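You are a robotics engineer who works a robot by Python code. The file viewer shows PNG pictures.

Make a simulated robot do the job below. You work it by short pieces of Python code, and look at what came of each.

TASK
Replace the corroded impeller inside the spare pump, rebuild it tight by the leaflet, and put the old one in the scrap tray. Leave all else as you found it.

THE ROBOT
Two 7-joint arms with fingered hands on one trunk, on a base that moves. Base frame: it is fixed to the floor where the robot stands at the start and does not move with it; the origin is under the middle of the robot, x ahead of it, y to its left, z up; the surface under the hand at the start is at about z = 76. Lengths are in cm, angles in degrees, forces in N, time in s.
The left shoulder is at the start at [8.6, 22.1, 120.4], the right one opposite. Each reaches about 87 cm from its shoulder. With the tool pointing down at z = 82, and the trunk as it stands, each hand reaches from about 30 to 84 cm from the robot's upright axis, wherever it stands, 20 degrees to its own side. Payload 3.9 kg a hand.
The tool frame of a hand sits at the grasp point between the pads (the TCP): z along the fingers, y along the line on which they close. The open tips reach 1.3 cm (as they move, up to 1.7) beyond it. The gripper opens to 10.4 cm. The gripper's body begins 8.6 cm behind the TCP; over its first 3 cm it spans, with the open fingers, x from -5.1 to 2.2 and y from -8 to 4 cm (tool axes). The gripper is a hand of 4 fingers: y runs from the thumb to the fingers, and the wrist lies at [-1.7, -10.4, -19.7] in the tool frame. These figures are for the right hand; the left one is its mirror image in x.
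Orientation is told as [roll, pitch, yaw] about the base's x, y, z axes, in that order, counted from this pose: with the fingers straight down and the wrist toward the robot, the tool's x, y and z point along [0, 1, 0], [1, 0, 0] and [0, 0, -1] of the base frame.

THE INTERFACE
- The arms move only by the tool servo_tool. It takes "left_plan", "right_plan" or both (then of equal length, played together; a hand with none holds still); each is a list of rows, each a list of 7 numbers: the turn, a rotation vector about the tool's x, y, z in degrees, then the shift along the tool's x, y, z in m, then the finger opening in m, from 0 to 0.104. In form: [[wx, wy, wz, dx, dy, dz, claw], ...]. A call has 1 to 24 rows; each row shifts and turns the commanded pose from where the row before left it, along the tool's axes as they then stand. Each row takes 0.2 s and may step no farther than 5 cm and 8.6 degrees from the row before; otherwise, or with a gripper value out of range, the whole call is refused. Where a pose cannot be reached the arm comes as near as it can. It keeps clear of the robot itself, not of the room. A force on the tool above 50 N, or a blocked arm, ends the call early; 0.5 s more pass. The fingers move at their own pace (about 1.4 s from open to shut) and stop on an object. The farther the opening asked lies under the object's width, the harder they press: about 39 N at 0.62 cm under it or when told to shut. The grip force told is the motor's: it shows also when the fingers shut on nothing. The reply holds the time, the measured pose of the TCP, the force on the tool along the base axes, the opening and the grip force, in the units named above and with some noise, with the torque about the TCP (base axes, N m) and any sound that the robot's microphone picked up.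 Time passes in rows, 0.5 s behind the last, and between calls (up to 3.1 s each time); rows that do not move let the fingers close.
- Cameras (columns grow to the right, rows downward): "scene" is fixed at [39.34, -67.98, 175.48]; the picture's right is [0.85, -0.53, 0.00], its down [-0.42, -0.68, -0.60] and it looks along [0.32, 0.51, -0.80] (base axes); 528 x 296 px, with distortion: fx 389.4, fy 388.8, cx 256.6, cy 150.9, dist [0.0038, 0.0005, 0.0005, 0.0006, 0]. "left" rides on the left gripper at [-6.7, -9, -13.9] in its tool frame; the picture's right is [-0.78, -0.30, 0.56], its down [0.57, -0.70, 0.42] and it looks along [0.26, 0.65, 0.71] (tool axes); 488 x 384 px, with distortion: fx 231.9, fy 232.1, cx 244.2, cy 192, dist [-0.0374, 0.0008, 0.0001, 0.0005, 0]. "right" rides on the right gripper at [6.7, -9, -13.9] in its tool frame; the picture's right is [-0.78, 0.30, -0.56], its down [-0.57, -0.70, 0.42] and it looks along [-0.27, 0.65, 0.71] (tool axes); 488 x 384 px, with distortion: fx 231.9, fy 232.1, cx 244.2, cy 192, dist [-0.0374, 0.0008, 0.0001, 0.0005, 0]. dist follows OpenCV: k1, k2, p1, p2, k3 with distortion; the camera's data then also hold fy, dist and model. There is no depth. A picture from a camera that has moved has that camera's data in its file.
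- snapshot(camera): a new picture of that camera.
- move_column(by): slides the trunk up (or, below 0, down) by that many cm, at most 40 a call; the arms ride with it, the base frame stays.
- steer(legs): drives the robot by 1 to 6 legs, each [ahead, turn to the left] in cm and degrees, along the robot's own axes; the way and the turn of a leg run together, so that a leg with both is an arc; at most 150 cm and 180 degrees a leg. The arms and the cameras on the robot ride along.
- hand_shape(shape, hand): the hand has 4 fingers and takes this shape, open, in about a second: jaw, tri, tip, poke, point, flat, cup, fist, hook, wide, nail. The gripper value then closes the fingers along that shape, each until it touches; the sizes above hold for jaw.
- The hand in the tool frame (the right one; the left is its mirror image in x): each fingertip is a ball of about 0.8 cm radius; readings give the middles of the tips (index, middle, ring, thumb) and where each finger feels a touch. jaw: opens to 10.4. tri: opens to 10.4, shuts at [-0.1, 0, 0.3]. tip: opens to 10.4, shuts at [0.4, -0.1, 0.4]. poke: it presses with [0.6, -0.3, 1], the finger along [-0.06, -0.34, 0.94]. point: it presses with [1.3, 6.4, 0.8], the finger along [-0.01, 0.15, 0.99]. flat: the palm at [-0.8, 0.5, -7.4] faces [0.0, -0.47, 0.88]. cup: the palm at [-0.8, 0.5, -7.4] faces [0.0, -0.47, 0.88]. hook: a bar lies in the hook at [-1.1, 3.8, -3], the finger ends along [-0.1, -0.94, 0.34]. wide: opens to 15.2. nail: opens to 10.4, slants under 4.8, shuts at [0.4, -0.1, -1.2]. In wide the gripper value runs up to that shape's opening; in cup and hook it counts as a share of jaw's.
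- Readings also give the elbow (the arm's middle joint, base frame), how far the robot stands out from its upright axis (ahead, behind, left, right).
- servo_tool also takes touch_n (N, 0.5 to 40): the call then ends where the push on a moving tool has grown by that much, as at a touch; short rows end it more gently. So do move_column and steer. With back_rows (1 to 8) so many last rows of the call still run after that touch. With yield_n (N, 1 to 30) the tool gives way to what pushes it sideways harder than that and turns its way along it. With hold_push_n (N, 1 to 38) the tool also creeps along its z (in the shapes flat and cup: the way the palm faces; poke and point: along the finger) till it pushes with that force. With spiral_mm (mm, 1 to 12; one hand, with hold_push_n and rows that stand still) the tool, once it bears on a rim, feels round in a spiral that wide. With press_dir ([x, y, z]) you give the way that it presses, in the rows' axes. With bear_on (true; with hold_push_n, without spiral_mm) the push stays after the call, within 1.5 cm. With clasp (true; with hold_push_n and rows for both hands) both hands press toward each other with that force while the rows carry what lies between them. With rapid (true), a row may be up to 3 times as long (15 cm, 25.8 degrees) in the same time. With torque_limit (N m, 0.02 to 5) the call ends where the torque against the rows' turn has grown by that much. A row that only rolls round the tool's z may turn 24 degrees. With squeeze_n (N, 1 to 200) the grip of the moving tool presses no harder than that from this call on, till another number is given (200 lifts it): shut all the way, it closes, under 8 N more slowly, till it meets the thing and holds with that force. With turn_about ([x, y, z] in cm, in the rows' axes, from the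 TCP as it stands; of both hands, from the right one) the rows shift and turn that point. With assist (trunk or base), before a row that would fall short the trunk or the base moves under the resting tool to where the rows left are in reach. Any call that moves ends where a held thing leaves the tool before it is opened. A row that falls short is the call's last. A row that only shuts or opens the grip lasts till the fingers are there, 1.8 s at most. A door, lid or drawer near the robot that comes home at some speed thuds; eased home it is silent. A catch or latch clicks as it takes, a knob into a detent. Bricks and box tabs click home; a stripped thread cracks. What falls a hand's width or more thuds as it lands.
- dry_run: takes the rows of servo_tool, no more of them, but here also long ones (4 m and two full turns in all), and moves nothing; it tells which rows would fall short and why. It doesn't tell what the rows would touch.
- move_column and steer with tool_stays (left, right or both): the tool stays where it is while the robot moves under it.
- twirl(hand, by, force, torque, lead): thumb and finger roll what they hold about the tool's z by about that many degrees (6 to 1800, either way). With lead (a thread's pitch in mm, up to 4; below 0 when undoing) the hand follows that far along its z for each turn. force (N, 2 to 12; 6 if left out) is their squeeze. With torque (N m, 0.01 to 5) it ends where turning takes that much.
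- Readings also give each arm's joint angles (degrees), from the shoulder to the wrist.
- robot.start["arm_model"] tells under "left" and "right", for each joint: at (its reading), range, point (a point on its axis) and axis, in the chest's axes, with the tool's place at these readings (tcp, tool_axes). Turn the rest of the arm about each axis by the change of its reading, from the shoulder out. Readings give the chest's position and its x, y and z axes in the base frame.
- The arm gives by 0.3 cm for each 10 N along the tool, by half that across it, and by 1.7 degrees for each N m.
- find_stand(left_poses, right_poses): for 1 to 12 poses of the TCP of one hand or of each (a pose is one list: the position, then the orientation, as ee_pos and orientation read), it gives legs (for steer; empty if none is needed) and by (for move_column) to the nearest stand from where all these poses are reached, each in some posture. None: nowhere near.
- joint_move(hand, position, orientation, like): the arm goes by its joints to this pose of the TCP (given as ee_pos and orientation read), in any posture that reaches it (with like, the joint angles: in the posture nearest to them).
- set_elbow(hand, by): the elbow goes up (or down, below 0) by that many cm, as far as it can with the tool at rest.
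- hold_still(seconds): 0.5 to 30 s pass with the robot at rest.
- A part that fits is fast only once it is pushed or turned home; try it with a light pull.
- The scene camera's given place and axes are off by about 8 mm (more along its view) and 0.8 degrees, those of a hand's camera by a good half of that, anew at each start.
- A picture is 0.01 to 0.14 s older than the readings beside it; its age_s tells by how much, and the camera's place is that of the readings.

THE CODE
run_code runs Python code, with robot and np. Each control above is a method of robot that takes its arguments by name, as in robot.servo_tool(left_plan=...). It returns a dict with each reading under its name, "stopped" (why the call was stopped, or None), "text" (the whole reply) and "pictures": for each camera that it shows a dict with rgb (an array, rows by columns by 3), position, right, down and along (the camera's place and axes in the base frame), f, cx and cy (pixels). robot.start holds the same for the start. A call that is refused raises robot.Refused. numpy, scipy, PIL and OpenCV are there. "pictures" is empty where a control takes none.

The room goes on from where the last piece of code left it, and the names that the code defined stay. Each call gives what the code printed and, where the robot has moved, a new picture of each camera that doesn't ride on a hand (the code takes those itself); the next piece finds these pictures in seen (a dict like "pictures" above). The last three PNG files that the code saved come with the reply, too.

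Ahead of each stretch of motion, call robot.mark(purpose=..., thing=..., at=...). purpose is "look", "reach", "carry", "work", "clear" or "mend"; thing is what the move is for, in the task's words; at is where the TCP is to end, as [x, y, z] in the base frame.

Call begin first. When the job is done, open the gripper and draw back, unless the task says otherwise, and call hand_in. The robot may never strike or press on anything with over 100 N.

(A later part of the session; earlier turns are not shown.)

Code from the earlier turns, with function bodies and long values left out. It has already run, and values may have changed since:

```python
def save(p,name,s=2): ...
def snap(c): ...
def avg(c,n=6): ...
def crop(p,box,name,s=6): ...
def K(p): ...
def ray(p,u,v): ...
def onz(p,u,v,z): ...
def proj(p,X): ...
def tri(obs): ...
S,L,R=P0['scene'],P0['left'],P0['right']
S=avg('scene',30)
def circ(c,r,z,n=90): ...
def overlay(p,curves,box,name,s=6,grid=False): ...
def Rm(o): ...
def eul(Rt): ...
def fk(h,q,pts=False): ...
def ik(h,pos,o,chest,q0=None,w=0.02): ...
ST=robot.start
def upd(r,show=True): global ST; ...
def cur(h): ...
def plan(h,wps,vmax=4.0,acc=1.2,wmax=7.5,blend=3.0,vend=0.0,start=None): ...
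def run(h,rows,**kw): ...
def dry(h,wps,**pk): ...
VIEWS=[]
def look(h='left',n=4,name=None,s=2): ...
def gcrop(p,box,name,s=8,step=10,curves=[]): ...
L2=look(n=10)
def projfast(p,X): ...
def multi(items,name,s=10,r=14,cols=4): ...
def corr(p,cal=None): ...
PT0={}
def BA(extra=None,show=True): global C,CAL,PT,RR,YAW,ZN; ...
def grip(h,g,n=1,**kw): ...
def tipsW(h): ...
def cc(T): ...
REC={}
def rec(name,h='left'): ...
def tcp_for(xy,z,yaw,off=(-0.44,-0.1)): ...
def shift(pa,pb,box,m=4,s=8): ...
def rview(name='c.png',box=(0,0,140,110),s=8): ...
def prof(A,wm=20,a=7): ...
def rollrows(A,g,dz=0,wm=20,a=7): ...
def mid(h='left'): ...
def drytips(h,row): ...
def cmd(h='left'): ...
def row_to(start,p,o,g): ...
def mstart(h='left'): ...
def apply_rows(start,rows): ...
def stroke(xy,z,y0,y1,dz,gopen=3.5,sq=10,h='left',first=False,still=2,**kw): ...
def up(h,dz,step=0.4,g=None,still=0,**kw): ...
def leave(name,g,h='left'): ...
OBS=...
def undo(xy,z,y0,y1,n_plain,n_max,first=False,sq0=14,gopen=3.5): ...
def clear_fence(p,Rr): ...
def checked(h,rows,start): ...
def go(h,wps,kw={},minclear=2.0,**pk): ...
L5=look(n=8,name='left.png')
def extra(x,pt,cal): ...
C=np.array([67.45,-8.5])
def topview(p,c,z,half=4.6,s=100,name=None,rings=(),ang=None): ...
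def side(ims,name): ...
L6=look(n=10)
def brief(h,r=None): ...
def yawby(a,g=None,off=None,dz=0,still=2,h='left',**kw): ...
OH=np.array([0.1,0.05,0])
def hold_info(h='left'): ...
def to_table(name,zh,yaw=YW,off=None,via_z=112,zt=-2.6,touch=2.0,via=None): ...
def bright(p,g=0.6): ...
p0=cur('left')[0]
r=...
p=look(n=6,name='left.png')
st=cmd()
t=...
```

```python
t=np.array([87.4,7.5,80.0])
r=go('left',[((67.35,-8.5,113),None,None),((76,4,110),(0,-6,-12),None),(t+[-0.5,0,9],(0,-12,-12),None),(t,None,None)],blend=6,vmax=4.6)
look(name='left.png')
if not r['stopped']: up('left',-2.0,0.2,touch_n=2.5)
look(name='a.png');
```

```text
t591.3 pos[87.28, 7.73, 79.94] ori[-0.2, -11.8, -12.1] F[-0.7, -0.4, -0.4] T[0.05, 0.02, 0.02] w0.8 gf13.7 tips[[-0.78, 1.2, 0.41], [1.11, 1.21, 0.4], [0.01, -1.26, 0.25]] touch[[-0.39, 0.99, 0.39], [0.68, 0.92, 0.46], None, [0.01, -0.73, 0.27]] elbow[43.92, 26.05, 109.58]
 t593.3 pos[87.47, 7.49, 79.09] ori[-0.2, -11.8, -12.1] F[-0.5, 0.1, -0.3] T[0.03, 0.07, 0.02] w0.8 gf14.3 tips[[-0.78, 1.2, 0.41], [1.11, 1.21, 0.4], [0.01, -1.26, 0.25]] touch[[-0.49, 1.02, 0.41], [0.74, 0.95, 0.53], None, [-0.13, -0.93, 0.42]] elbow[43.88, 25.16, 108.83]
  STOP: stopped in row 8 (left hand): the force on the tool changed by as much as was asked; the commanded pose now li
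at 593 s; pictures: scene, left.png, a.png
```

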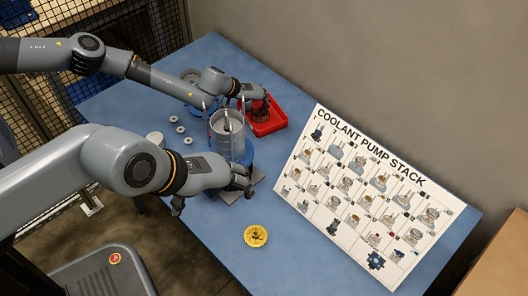

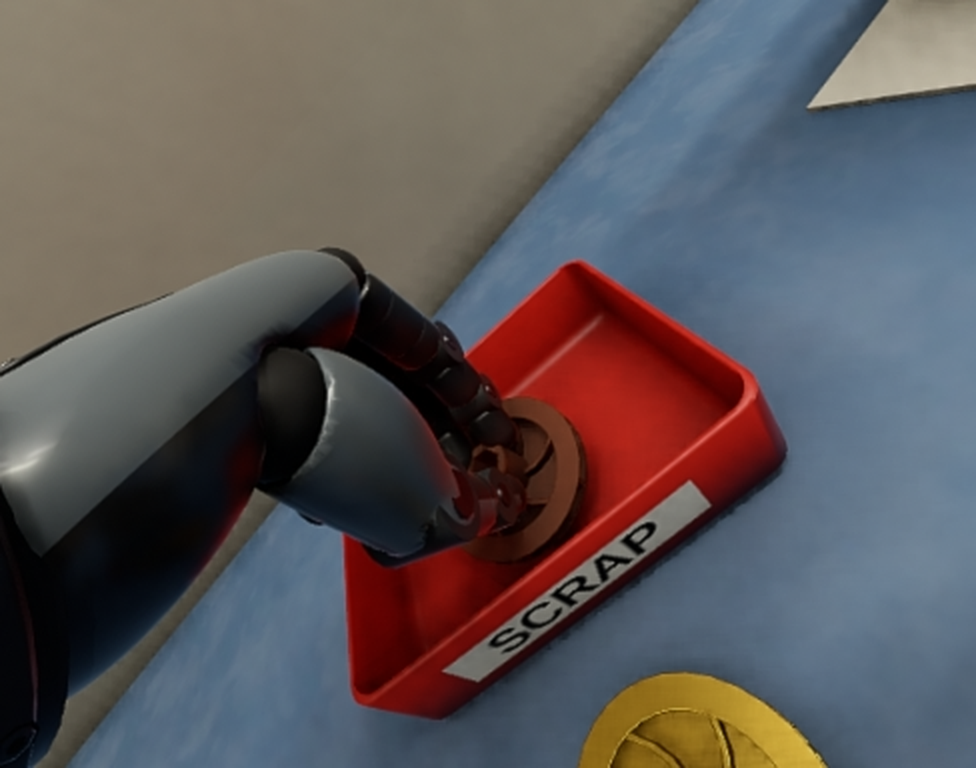

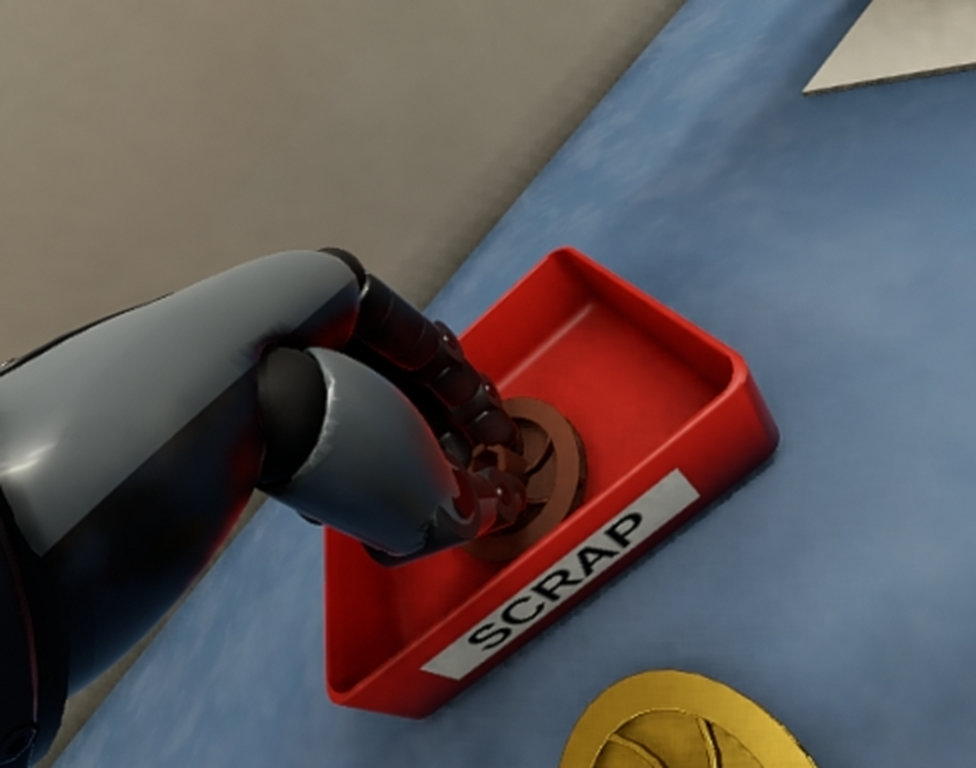

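```python
leave('corroded impeller',3.2)
p0=cur('left')[0]
robot.mark(purpose='clear',thing='corroded impeller',at=[57,7,106])
go('left',[(p0+[-1,0,9],None,None),((72,10,100),(0,0,-24),2.4),((57,7,106),(0,0,-30),None)],blend=6,vmax=4.6)
L9=look(n=8,name='left.png')
NI=np.array([63.46,-29.32])
vs=[L2,REC['old_held']['view'],REC['ch5_held']['view'],VIEWS[18]]
side([topview(v,NI,76.6,3.8,50,rings=(0.9,2.35,3.25)) for v in vs],'a.png')
side([topview(v,NI,77.8,1.52,125,rings=(0.9,)) for v in vs],'b.png')
```

```text
t594.7 pos[87.34, 7.59, 78.9] ori[-0.2, -11.8, -12.1] F[-0.11, 0.05, -0.03] T[0.0, 0.01, -0.01] w3.12 gf0.1 tips[[-0.92, 2.39, 0.38], [1.09, 2.43, 0.37], [0.03, -2.36, 0.35]] touchNone elbow[43.96, 25.39, 109.11]
 t598.0 pos[56.93, 7.03, 106.1] ori[0.1, 0.0, -29.7] F[-0.5, -0.5, -0.7] T[-0.01, 0.01, -0.02] w2.56 gf0.0 tips[[-0.95, 2.0, 0.44], [1.08, 2.09, 0.31], [-0.08, -2.11, 0.33]] touchNone elbow[33.13, 45.08, 128.96]
at 598 s; pictures: scene, left.png, a.png, b.png
```

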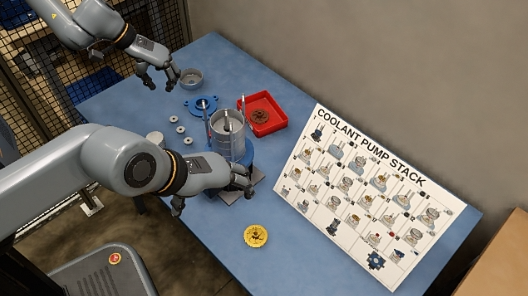

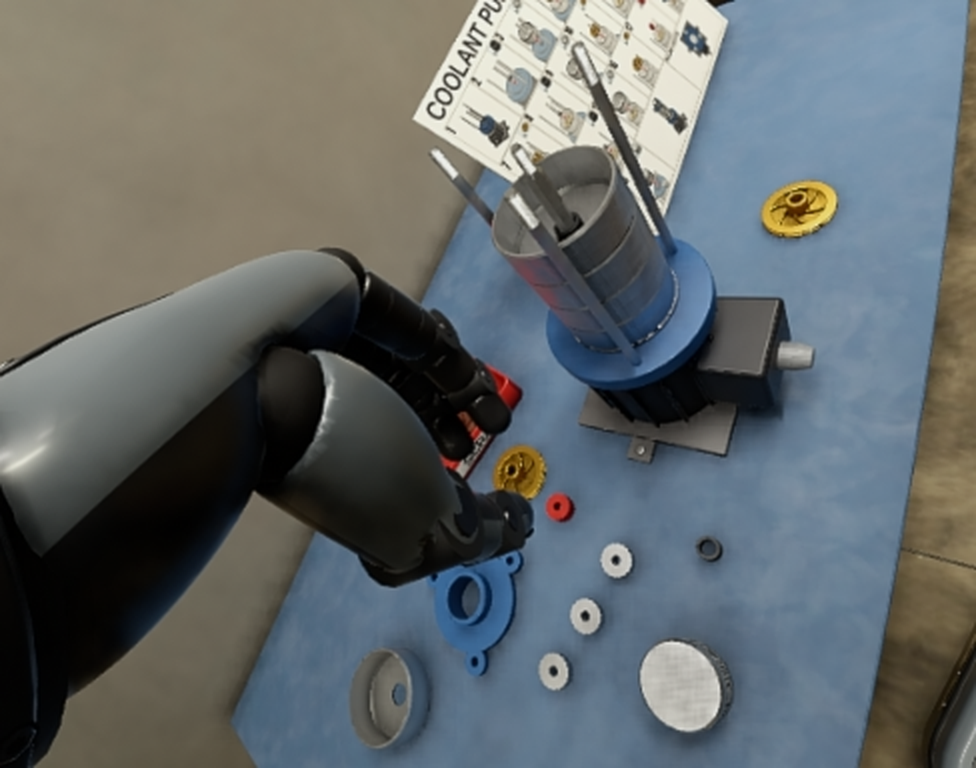

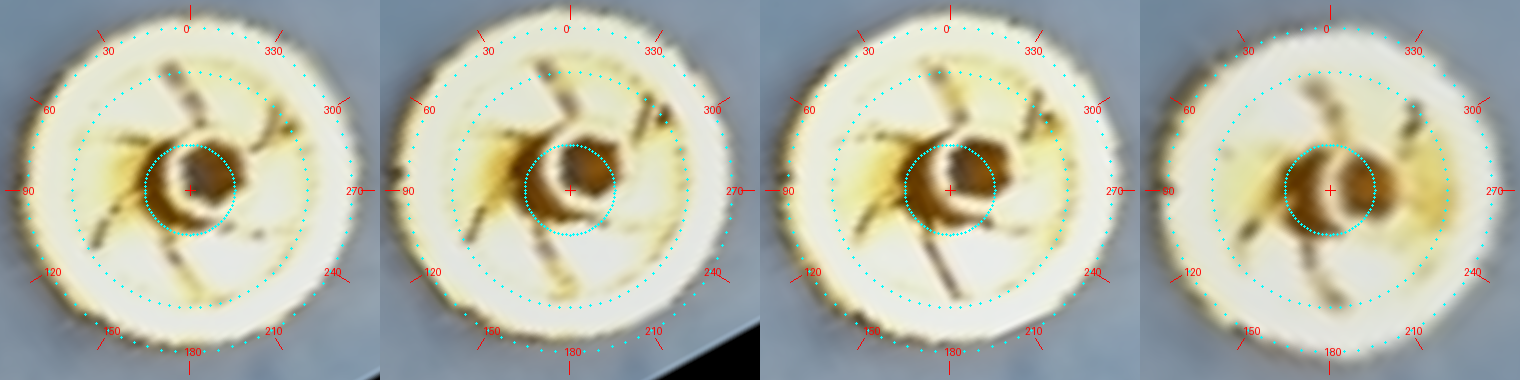

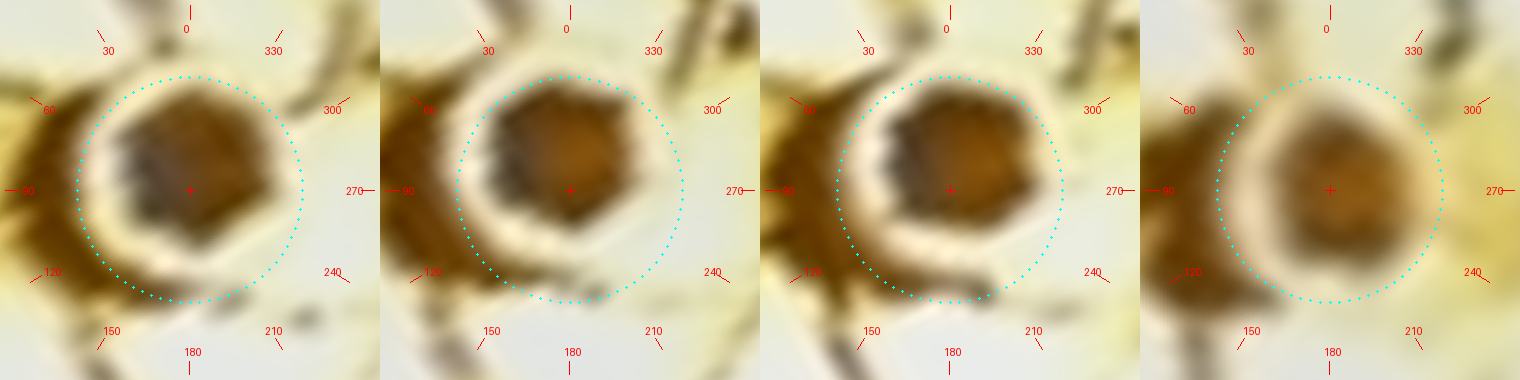

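```python
NI=np.array([63.58,-29.3]); OHR=np.array([-0.1,0.05,0])
t=tcp_for(NI,78.0,37,OHR)
robot.mark(purpose='reach',thing='new impeller',at=list(t))
wp=[((60,-31,104),(0,0,20),5),(t+[0,0,12],(0,0,37),2.4),(t+[0,0,4],None,2.4)]
rows=plan('right',wp,start=cmd('right'),blend=6,vmax=4.2); print(len(rows),robot.dry_run(right_plan=rows)['text'])
upd(robot.hand_shape(shape='tri',hand='right'))
go('right',wp,blend=6,vmax=4.2); print(ST['right_joint angles'],ST['stands out'])
R2=look('right',n=10,name='right.png')
side([topview(R2,NI,76.6,3.8,100,rings=(0.9,2.35,3.25)),topview(R2,NI,77.8,1.52,250,rings=(0.9,))],'a.png')
p=look(n=6); gcrop(corr(p),(330,40,460,150),'b.png',8,curves=[circ(NI,3.25,76.6)]+[x[None] for x in tipsW('right')]);
```

```text
13 every row is in reach
right fingertips at the last pose, as now bent (base frame): [[67.5, -24.7, 81.6], [69.0, -26.5, 81.5], [70.4, -28.4, 81.9], [58.7, -32.9, 81.8]]
 t602.0 pos[63.46, -29.22, 81.98] ori[0.0, 0.2, 36.9] F[-0.6, -0.2, 0.2] T[-0.04, 0.04, 0.03] w2.28 gf0.0 tips[[0.89, 2.01, 0.47], [-1.08, 2.03, 0.39], [-0.06, -2.11, 0.22]] touchNone elbow[26.17, -49.43, 115.25]
[31.3, 79.9, -56.8, 110.0, 71.7, -30.7, 3.0] [60.8, 23.5, 52.3, 56.0]
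at 602 s; pictures: scene, right.png, a.png, b.png
```

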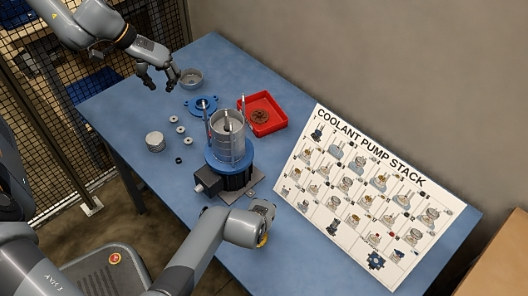

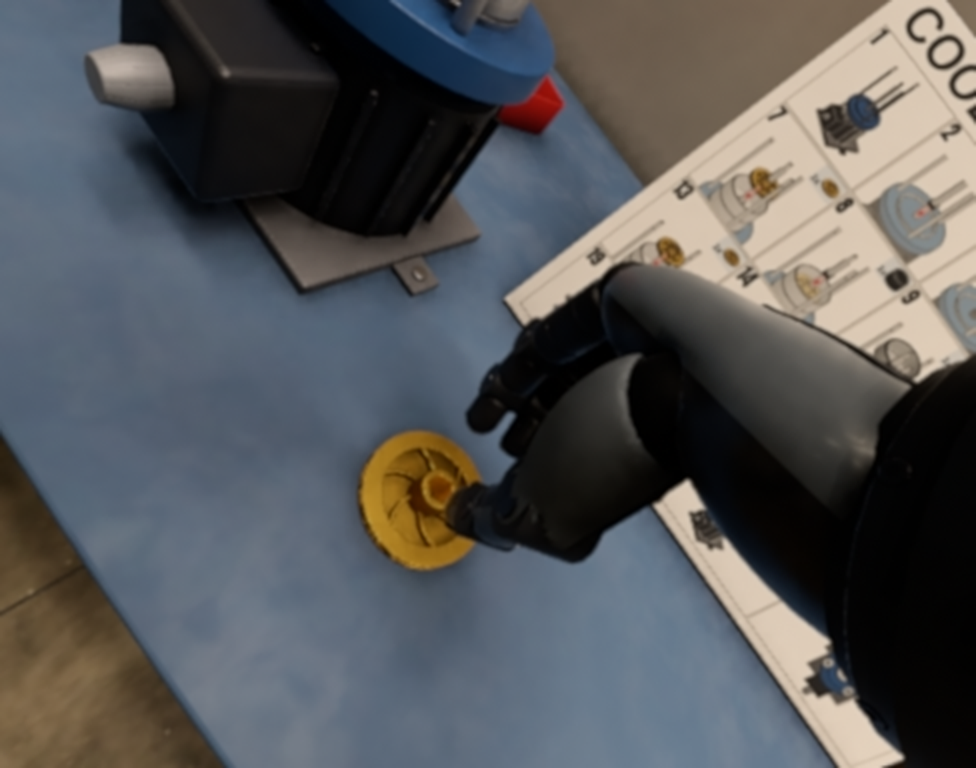

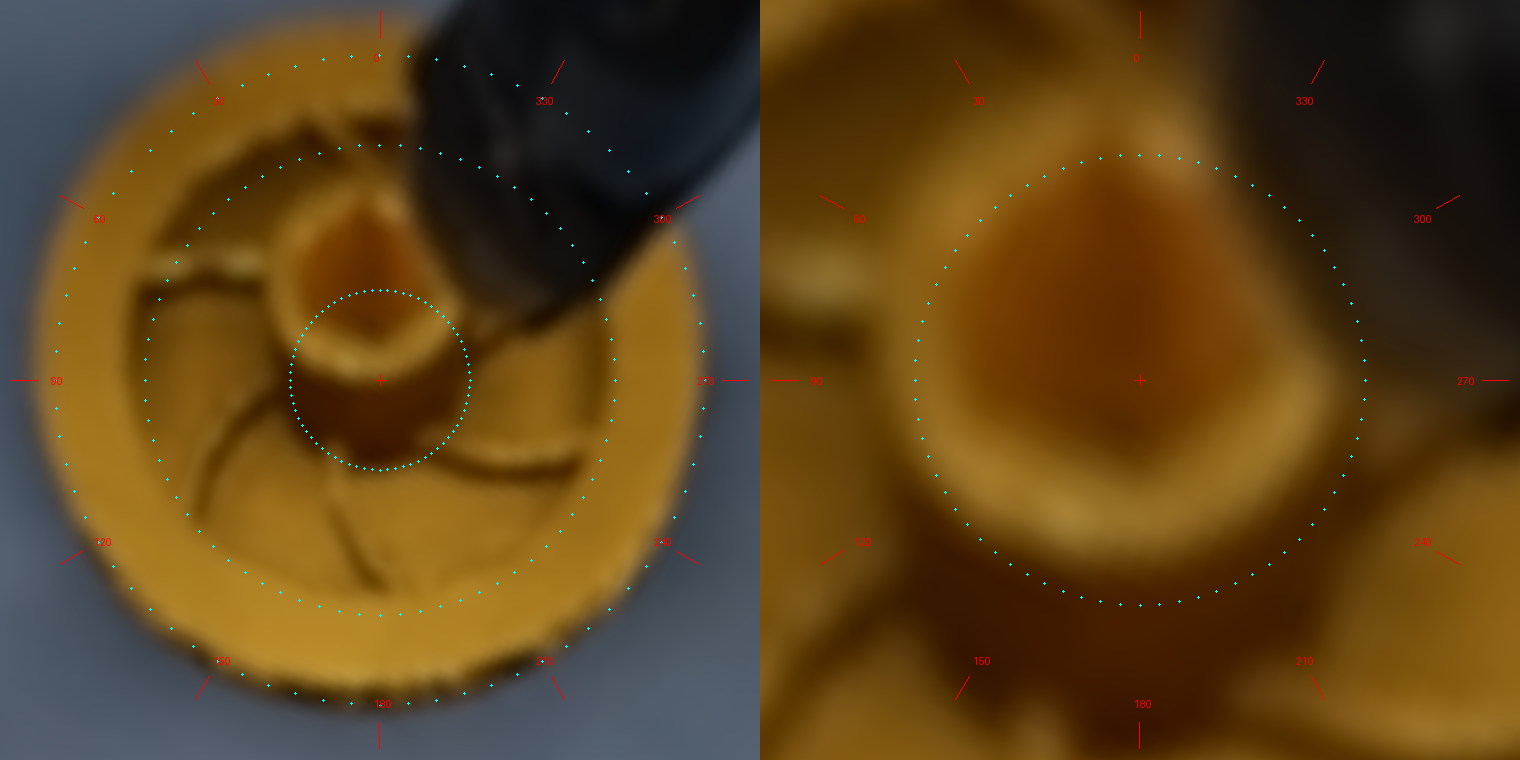

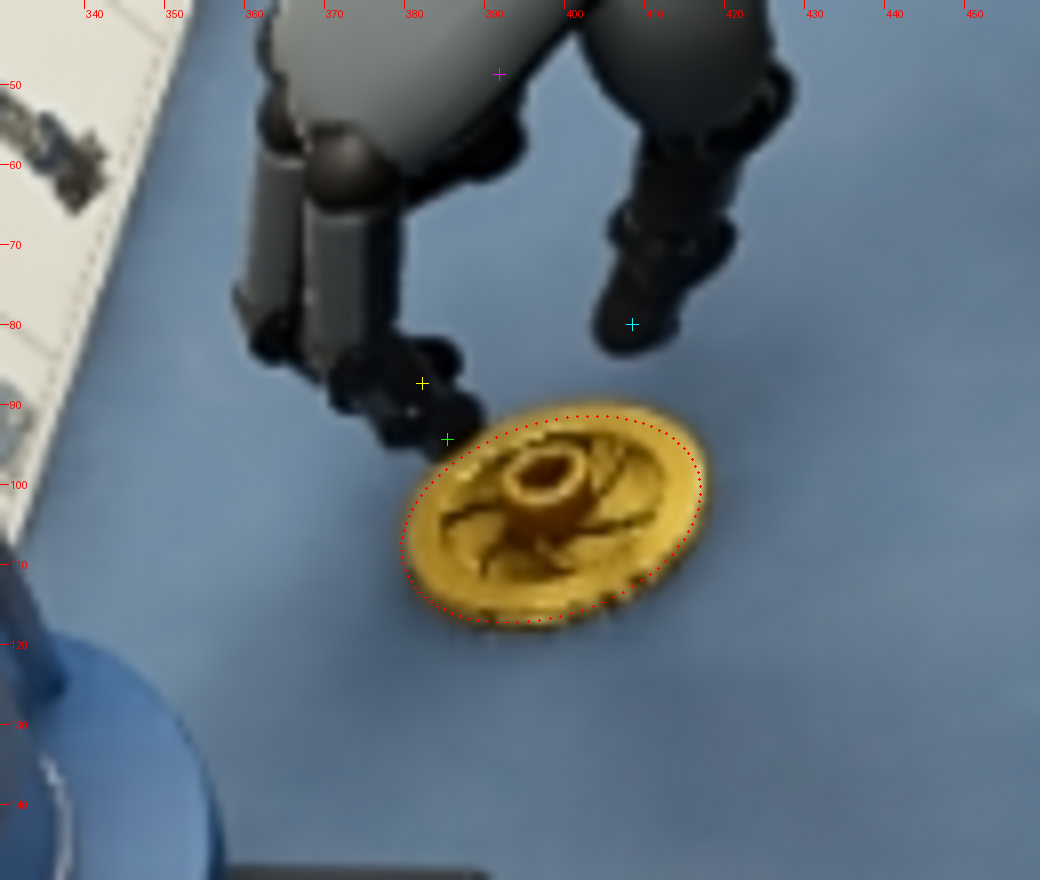

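```python
it=[(bright(R2),*proj(corr(R2),PT[k])[0]) for k in('bR','pNR','pFR','lBL')]+[(L9,*proj(corr(L9),PT[k])[0]) for k in('bL','pNL','lTL','lBR','shaft','nltip')]+[(L9,*proj(corr(L9),[*NI,77.8])[0]),(R2,*proj(corr(R2),[*NI,77.8])[0])]
multi(it,'a.png',s=12,r=14)
```

```text
at 602 s; pictures: a.png
```

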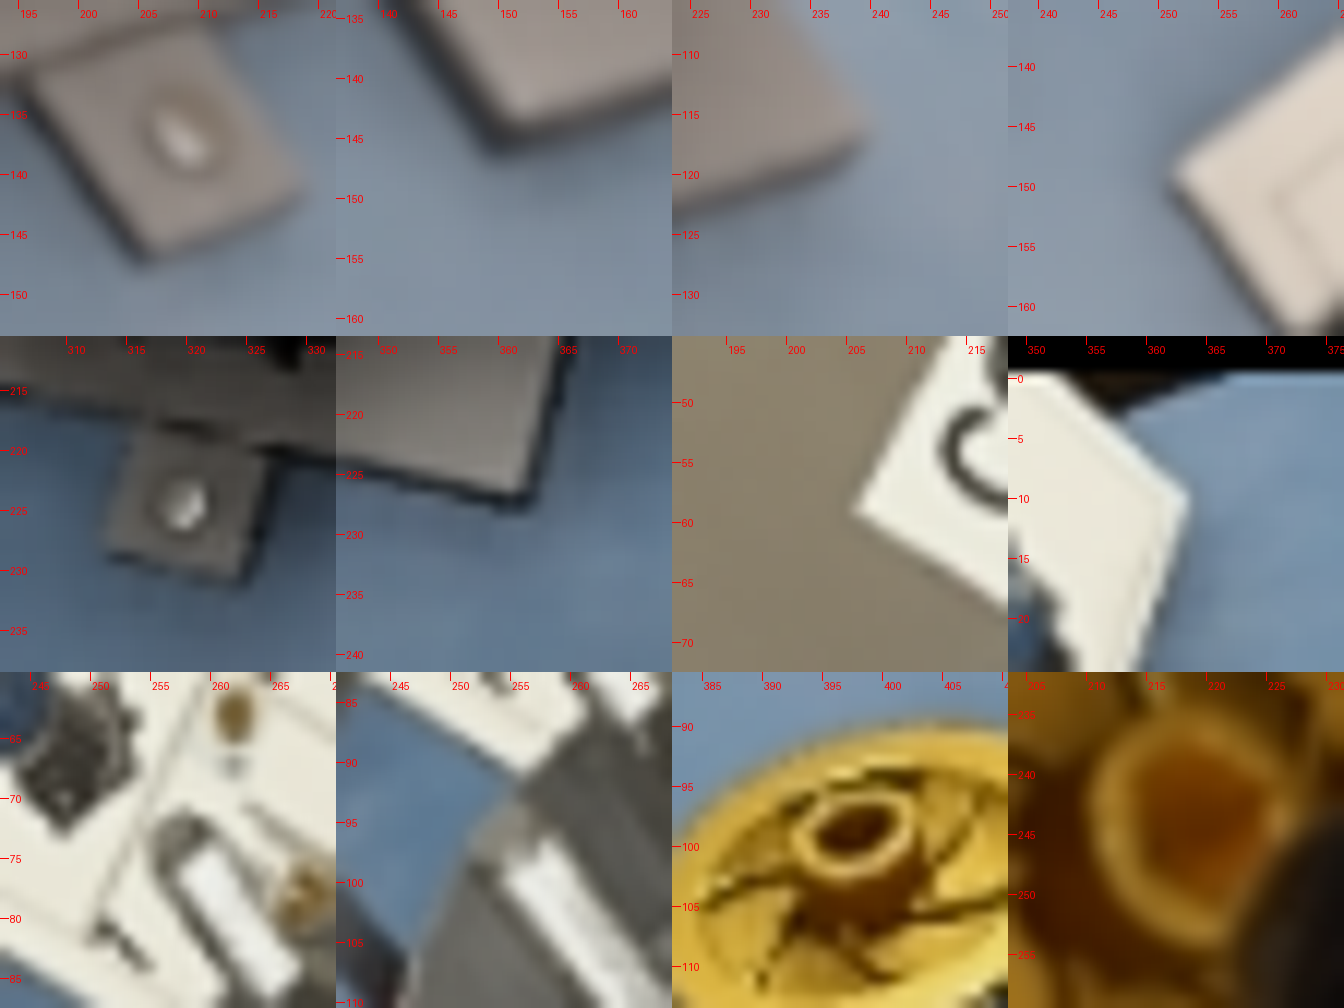

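```python
OBS+=[('bR',R2,208.8,136.6),('pNR',R2,151.3,143.9),('pFR',R2,239.8,116.8),('lBL',R2,251.1,149.2),('hub',R2,219.3,244.0),
('bL',L9,319.7,224.5),('pNL',L9,362.2,226.3),('lTL',L9,205.4,59.1),('lBR',L9,363.6,9.9),('shaft',L9,257.2,73.2),('hub',L9,397.6,98.8),('hub',L2,447.8,216),('hub',VIEWS[18],310.2,213.3),
('shaft',R,84.7,53.7),('shaft',L5,282.6,248.6),('shaft',L6,266.2,241.0),('nltip',L5,321,303.4)]
PT0['hub']=np.array([63.5,-29.3,77.8])
def extra(x,pt,cal):
    return np.r_[(pt['shaft'][:2]-x[18:20])/0.02,(pt['nltip'][:2]-pt['nl'][:2])/0.02,(pt['nltip'][2]-x[22]-0.3)/0.05,(x[18:20]-[67.46,-8.5])/0.05,(x[22]-106.6)/0.06,(pt['hub'][:2]-pt['imp'][:2])/0.1,(pt['hub'][2]-77.8)/0.06]
BA(extra)
NI=PT['hub'][:2]
side([topview(R2,NI,76.62,3.8,100,rings=(0.9,2.35,3.3)),topview(R2,NI,77.8,1.52,250,rings=(0.9,))],'a.png')
```

```text
{'left': array([ 0.06,  0.43,  0.51, -0.27, -0.  ,  0.45]), 'right': array([-0.04,  0.53, -0.83,  0.02,  0.38,  0.22]), 'scene': array([-0.17,  0.39, -0.22,  0.31,  0.2 , -0.56])}
pump [ 67.43  -8.49  12.47   5.8  106.56] [0.02 0.02 0.15 0.02 0.06]
{'imp': array([ 63.43, -29.3 ,  76.41]), 'bL': array([65.53, -0.12, 76.79]), 'bR': array([ 69.29, -17.04,  76.81]), 'lBR': array([ 84.59, -60.28,  76.77]), 'pNL': array([58.62, -3.01, 76.75]), 'lTL': array([ 90.31, -16.08, 102.49]), 'pFL': array([7.361e+01, 6.000e-02, 7.572e+01]), 'lBL': array([ 75.72, -19.33,  76.5 ]), 'pFR': array([ 76.24, -14.19,  76.96]), 'pNR': array([ 61.9 , -17.36,  76.74]), 'shaft': array([ 67.45,  -8.49, 105.6 ]), 'nltip': array([ 63.52,  -4.22, 106.92]), 'hub': array([ 63.52, -29.31,  77.86]), 'far': array([ 73.1 ,  -7.24, 106.56]), 'nl': array([ 63.52,  -4.21, 106.56]), 'nr': array([ 65.69, -14.02, 106.56])}
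rms 0.4 [('pNL', 'left', array([ 0.7, -1.1])), ('shaft', 'left', array([-1.2, -0.5])), ('shaft', 'left', array([0.4, 1.5]))]
at 602 s; pictures: a.png
```

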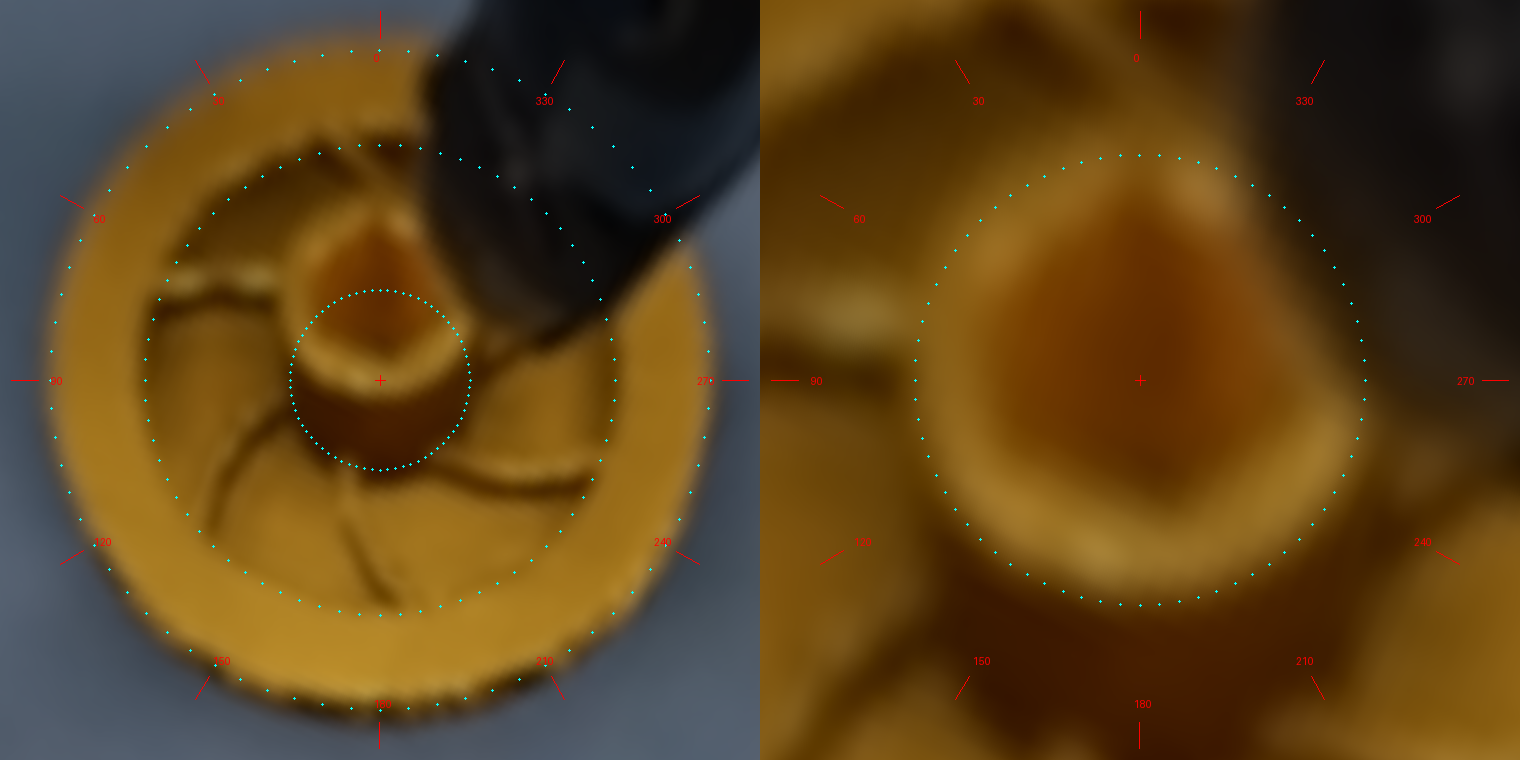

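```python
NI=np.array([63.55,-29.31])
t=tcp_for(NI,78.6,37,OHR)
go('right',[(t,(0,0,37),2.3)],vmax=1.2,acc=0.5)
up('right',-1.0,0.15,touch_n=2.0)
grip('right',0,4,squeeze_n=14); hold_info('right')
p=look('right',n=10); rec('new_table','right')
def inhand(p,h,off,dz,half=3.8,s=100,rings=(0.9,2.35,3.3)):
    pos,Rr=p['tcp']; c=pos+Rr@np.array([off[0],off[1],dz]); return topview(p,c[:2],c[2],half,s,rings=rings)
side([inhand(p,'right',OHR,1.36),inhand(p,'right',OHR,0.18,1.52,250,(0.9,))],'a.png')
```

```text
t603.3 pos[63.27, -29.32, 78.52] ori[0.0, 0.2, 36.9] F[0.4, 0.2, 0.1] T[-0.02, 0.0, 0.03] w2.18 gf0.1 tips[[0.88, 1.97, 0.39], [-1.12, 1.92, 0.36], [-0.06, -2.11, 0.22]] touchNone elbow[26.42, -48.66, 113.09]
 t604.9 pos[63.43, -29.35, 77.93] ori[0.0, 0.2, 36.9] F[-0.2, -0.3, -0.2] T[0.0, 0.03, -0.01] w2.39 gf0.2 tips[[0.88, 1.97, 0.39], [-1.12, 1.92, 0.36], [-0.02, -2.06, 0.17]] touchNone elbow[26.59, -48.66, 112.83]
  STOP: stopped in row 5 (right hand): the force on the tool changed by as much as was asked; the commanded pose now l
 t606.5 pos[63.41, -29.36, 77.94] ori[0.0, 0.2, 36.9] F[0.18, -0.24, 0.6] T[0.02, -0.01, 0.0] w0.8 gf10.9 tips[[0.79, 1.14, 0.43], [-1.15, 0.88, 0.43], [-0.11, -1.54, 0.28]] touch[[0.51, 0.79, 0.48], [-0.65, 0.55, 0.43], None, [0.04, -0.85, 0.26]] elbow[26.59, -48.66, 112.83]
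   centre [ 63.37 -29.43] 1.47
at 607 s; pictures: scene, a.png
```

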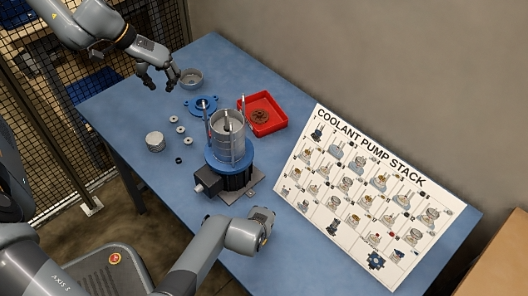

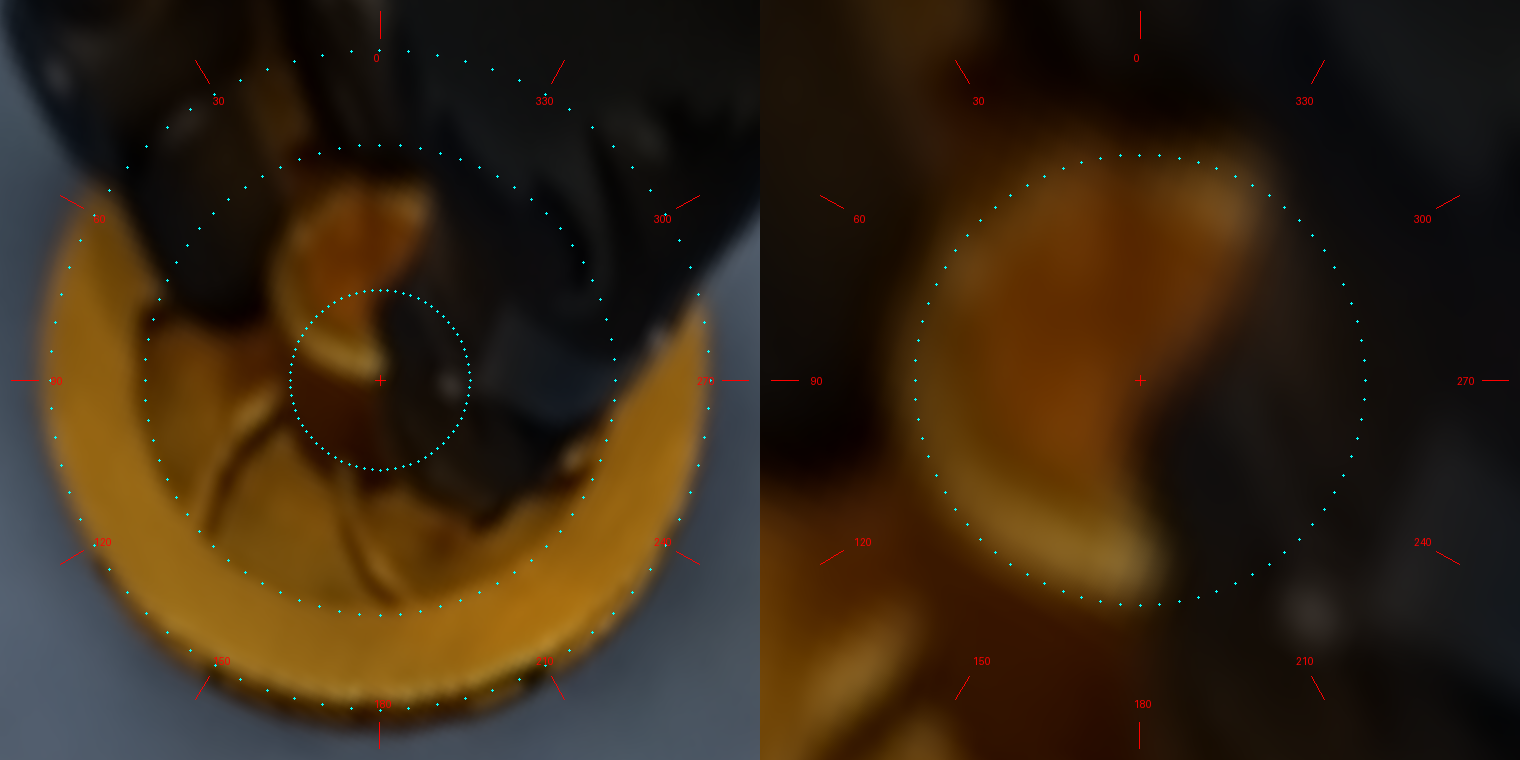

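```python
C=np.array([67.45,-8.49])
t=tcp_for(C,108.3,42,OHR)
robot.mark(purpose='carry',thing='new impeller',at=list(tcp_for(C,101.05,42,OHR)))
p0=cur('right')[0]
go('right',[(p0+[0,0,12],None,None),((64,-24,112),(0,0,42),None),(t+[0,0,4.5],None,None),(t,None,None)],blend=5,vmax=4.2); print(ST['right_joint angles'])
def held_curves(h,off,top=0.18):
    pos,Rr=cur(h); f=lambda dz:(pos+Rr@np.array([off[0],off[1],dz]))
    return [circ(f(top)[:2],0.9,f(top)[2]),circ(f(top+1.2)[:2],3.3,f(top+1.2)[2]),circ(f(top+1.8)[:2],3.3,f(top+1.8)[2])]
shaftc=[circ(C,.3,105.6),circ(C,4.4,101.3)]
pr=look('right',n=10); pl=look('left',n=8)
gcrop(corr(pr),(150,170,290,300),'a.png',8,curves=held_curves('right',OHR)+shaftc)
gcrop(corr(pl),(195,10,335,140),'b.png',8,curves=held_curves('right',OHR)+shaftc)
side([inhand(pr,'right',OHR,1.36),inhand(pr,'right',OHR,0.18,1.52,250,(0.9,))],'c.png')
```

```text
t610.2 pos[67.2, -8.44, 108.2] ori[-0.1, 0.1, 41.8] F[0.6, -0.3, -0.9] T[-0.02, -0.02, 0.04] w0.72 gf13.9 tips[[0.79, 1.14, 0.43], [-1.1, 0.89, 0.26], [-0.04, -1.43, 0.32]] touch[[0.58, 0.73, 0.41], [-0.7, 0.57, 0.6], None, [0.01, -0.86, 0.3]] elbow[38.11, -42.4, 120.33]
[67.2, 64.1, -51.3, 114.8, 78.2, -66.3, 23.7]
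at 610 s; pictures: scene, a.png, b.png, c.png
```

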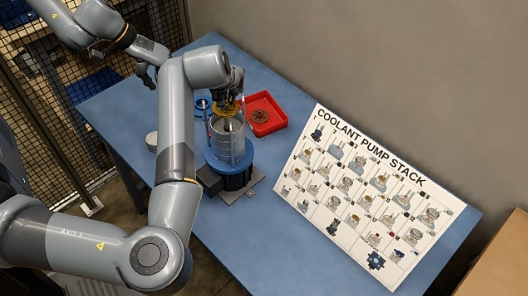

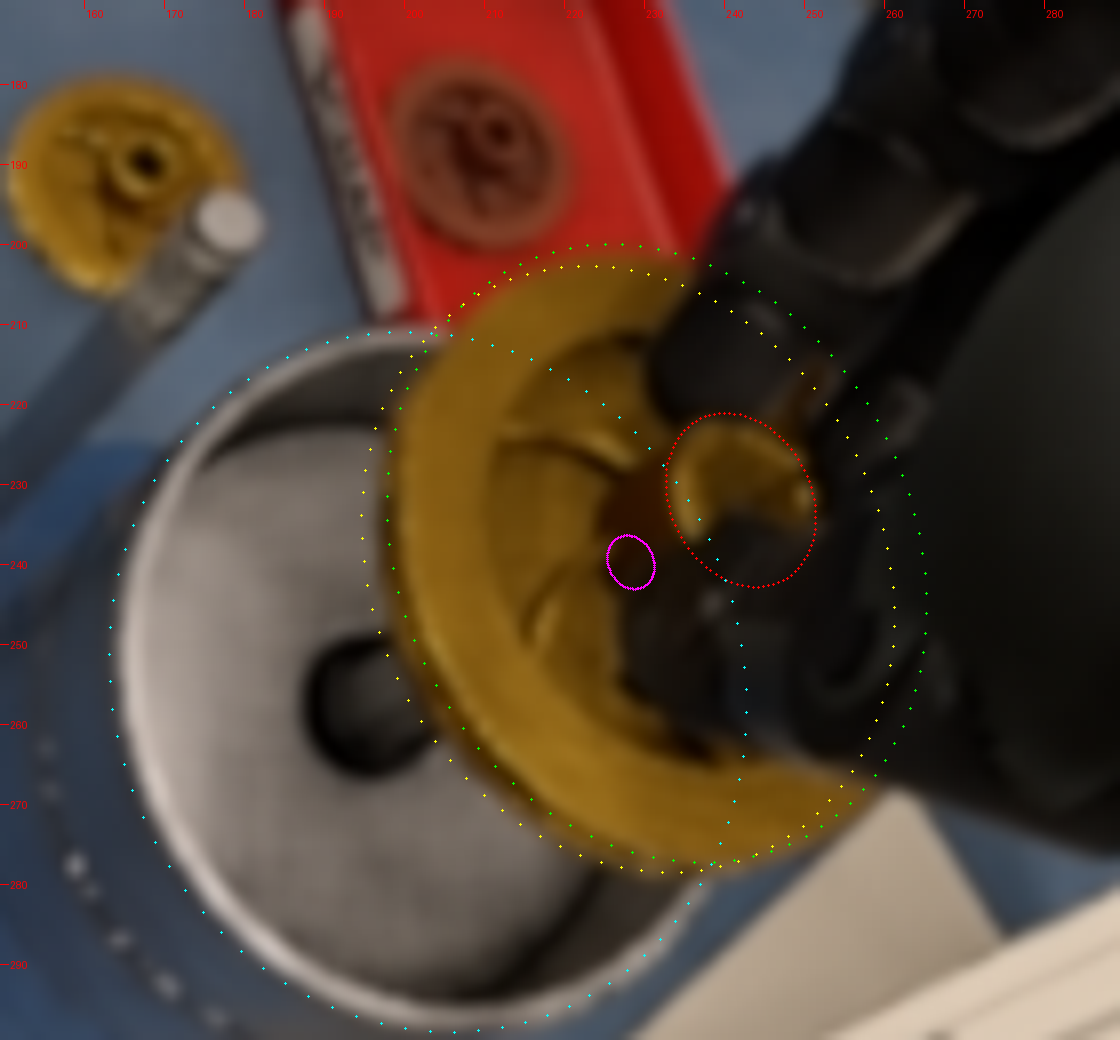

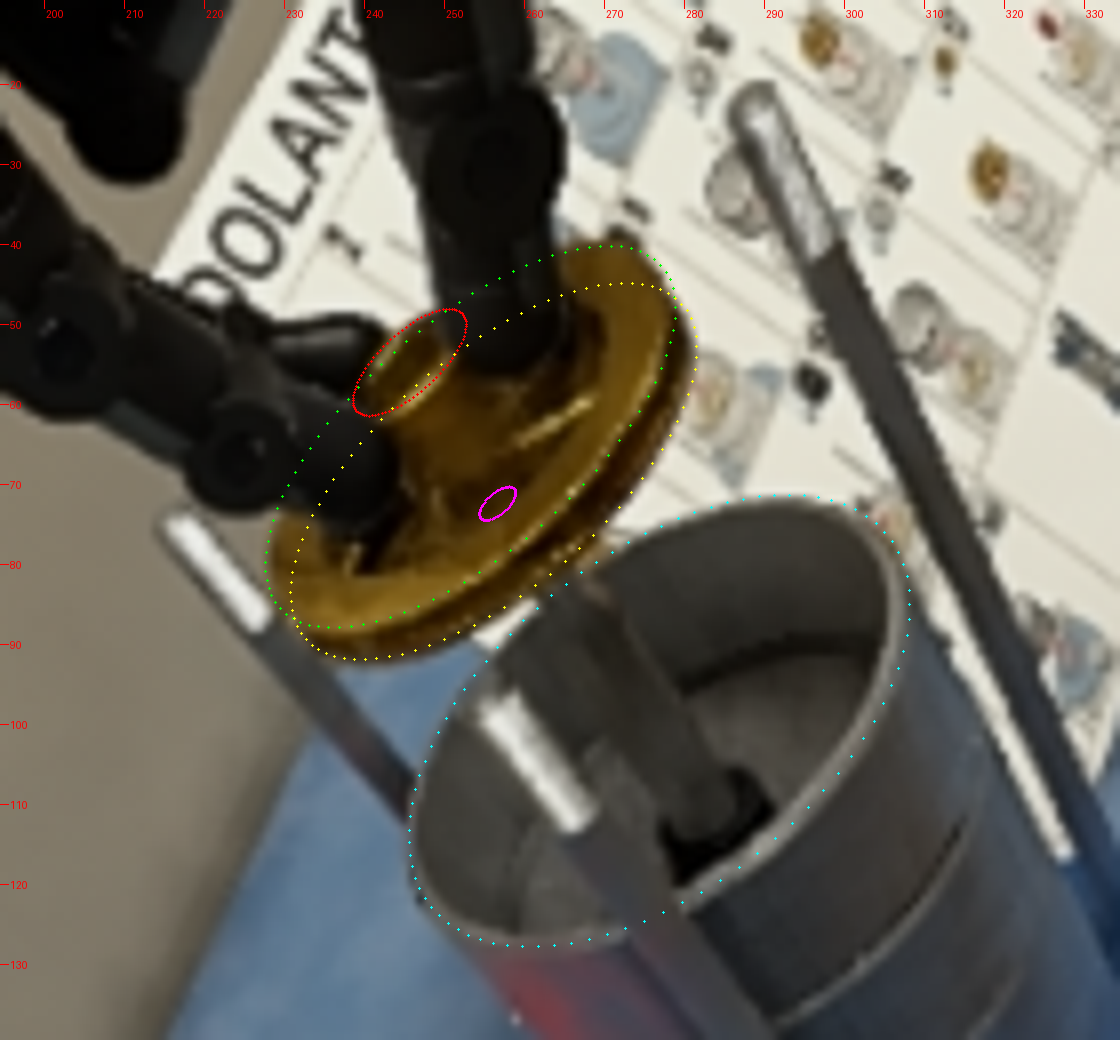

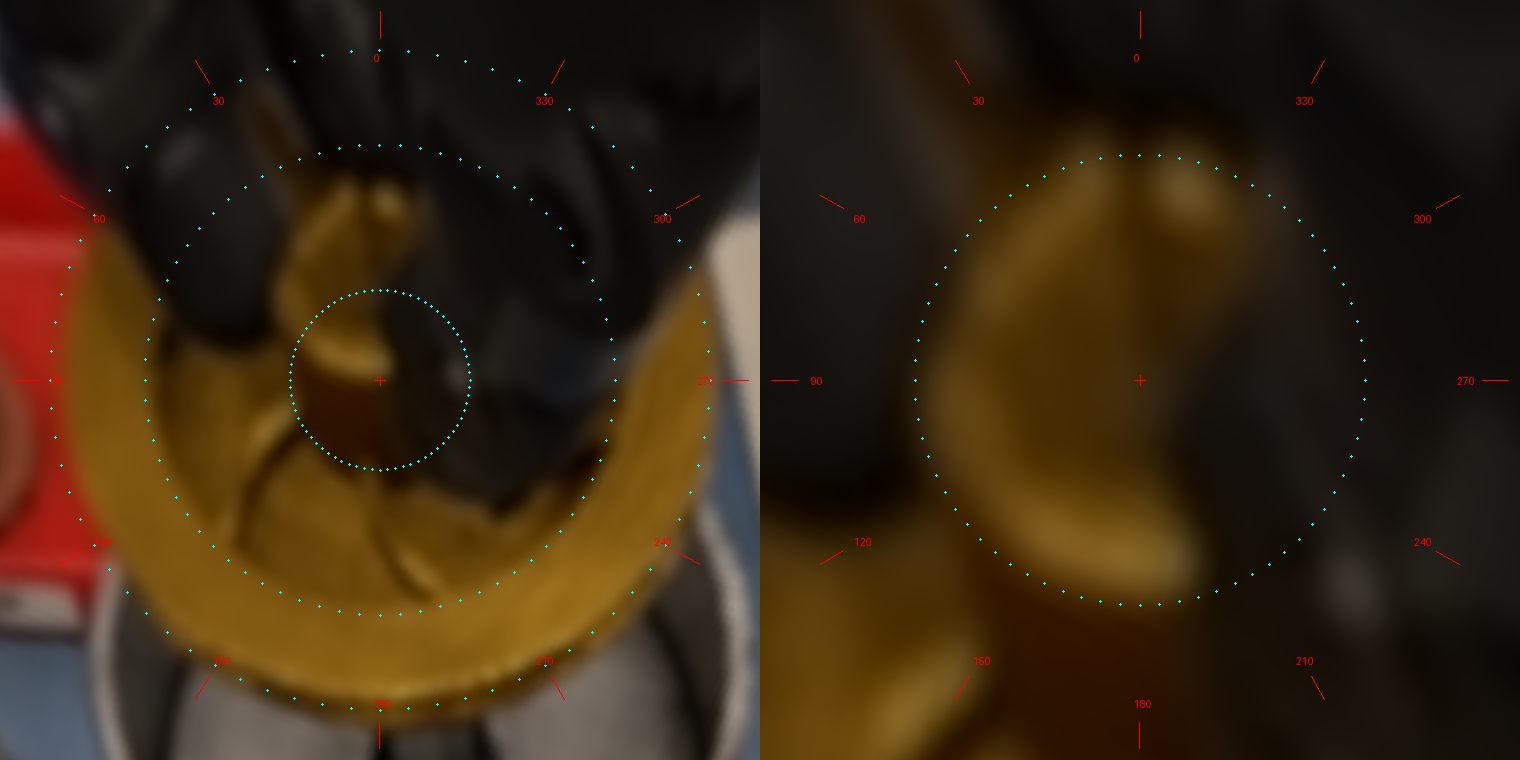

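```python
t=tcp_for(C+[0.0,0.08],101.5,42,OHR)
r=go('right',[(t+[0,0,5.6],(0,0,42),None),(t,None,None)],vmax=0.4,acc=0.4,blend=0.3,kw=dict(touch_n=3))
pr=look('right',n=6); pl=look('left',n=6)
gcrop(corr(pr),(150,170,290,300),'a.png',6,curves=held_curves('right',OHR)+shaftc)
gcrop(corr(pl),(195,10,335,140),'b.png',7,curves=held_curves('right',OHR)+shaftc);
```

```text
t613.2 pos[67.42, -8.34, 104.26] ori[-0.1, 0.1, 41.8] F[-1.5, -0.1, -0.8] T[0.03, -0.01, 0.01] w0.72 gf14.0 tips[[0.79, 1.14, 0.43], [-1.1, 0.89, 0.26], [0.08, -1.43, 0.31]] touch[[0.49, 0.83, 0.39], [-0.71, 0.54, 0.54], None, [0.07, -0.94, 0.31]] elbow[37.81, -42.61, 118.64]
  STOP: stopped in row 12 (right hand): the force on the tool changed by as much as was asked; the commanded pose now
at 613 s; pictures: scene, a.png, b.png
```

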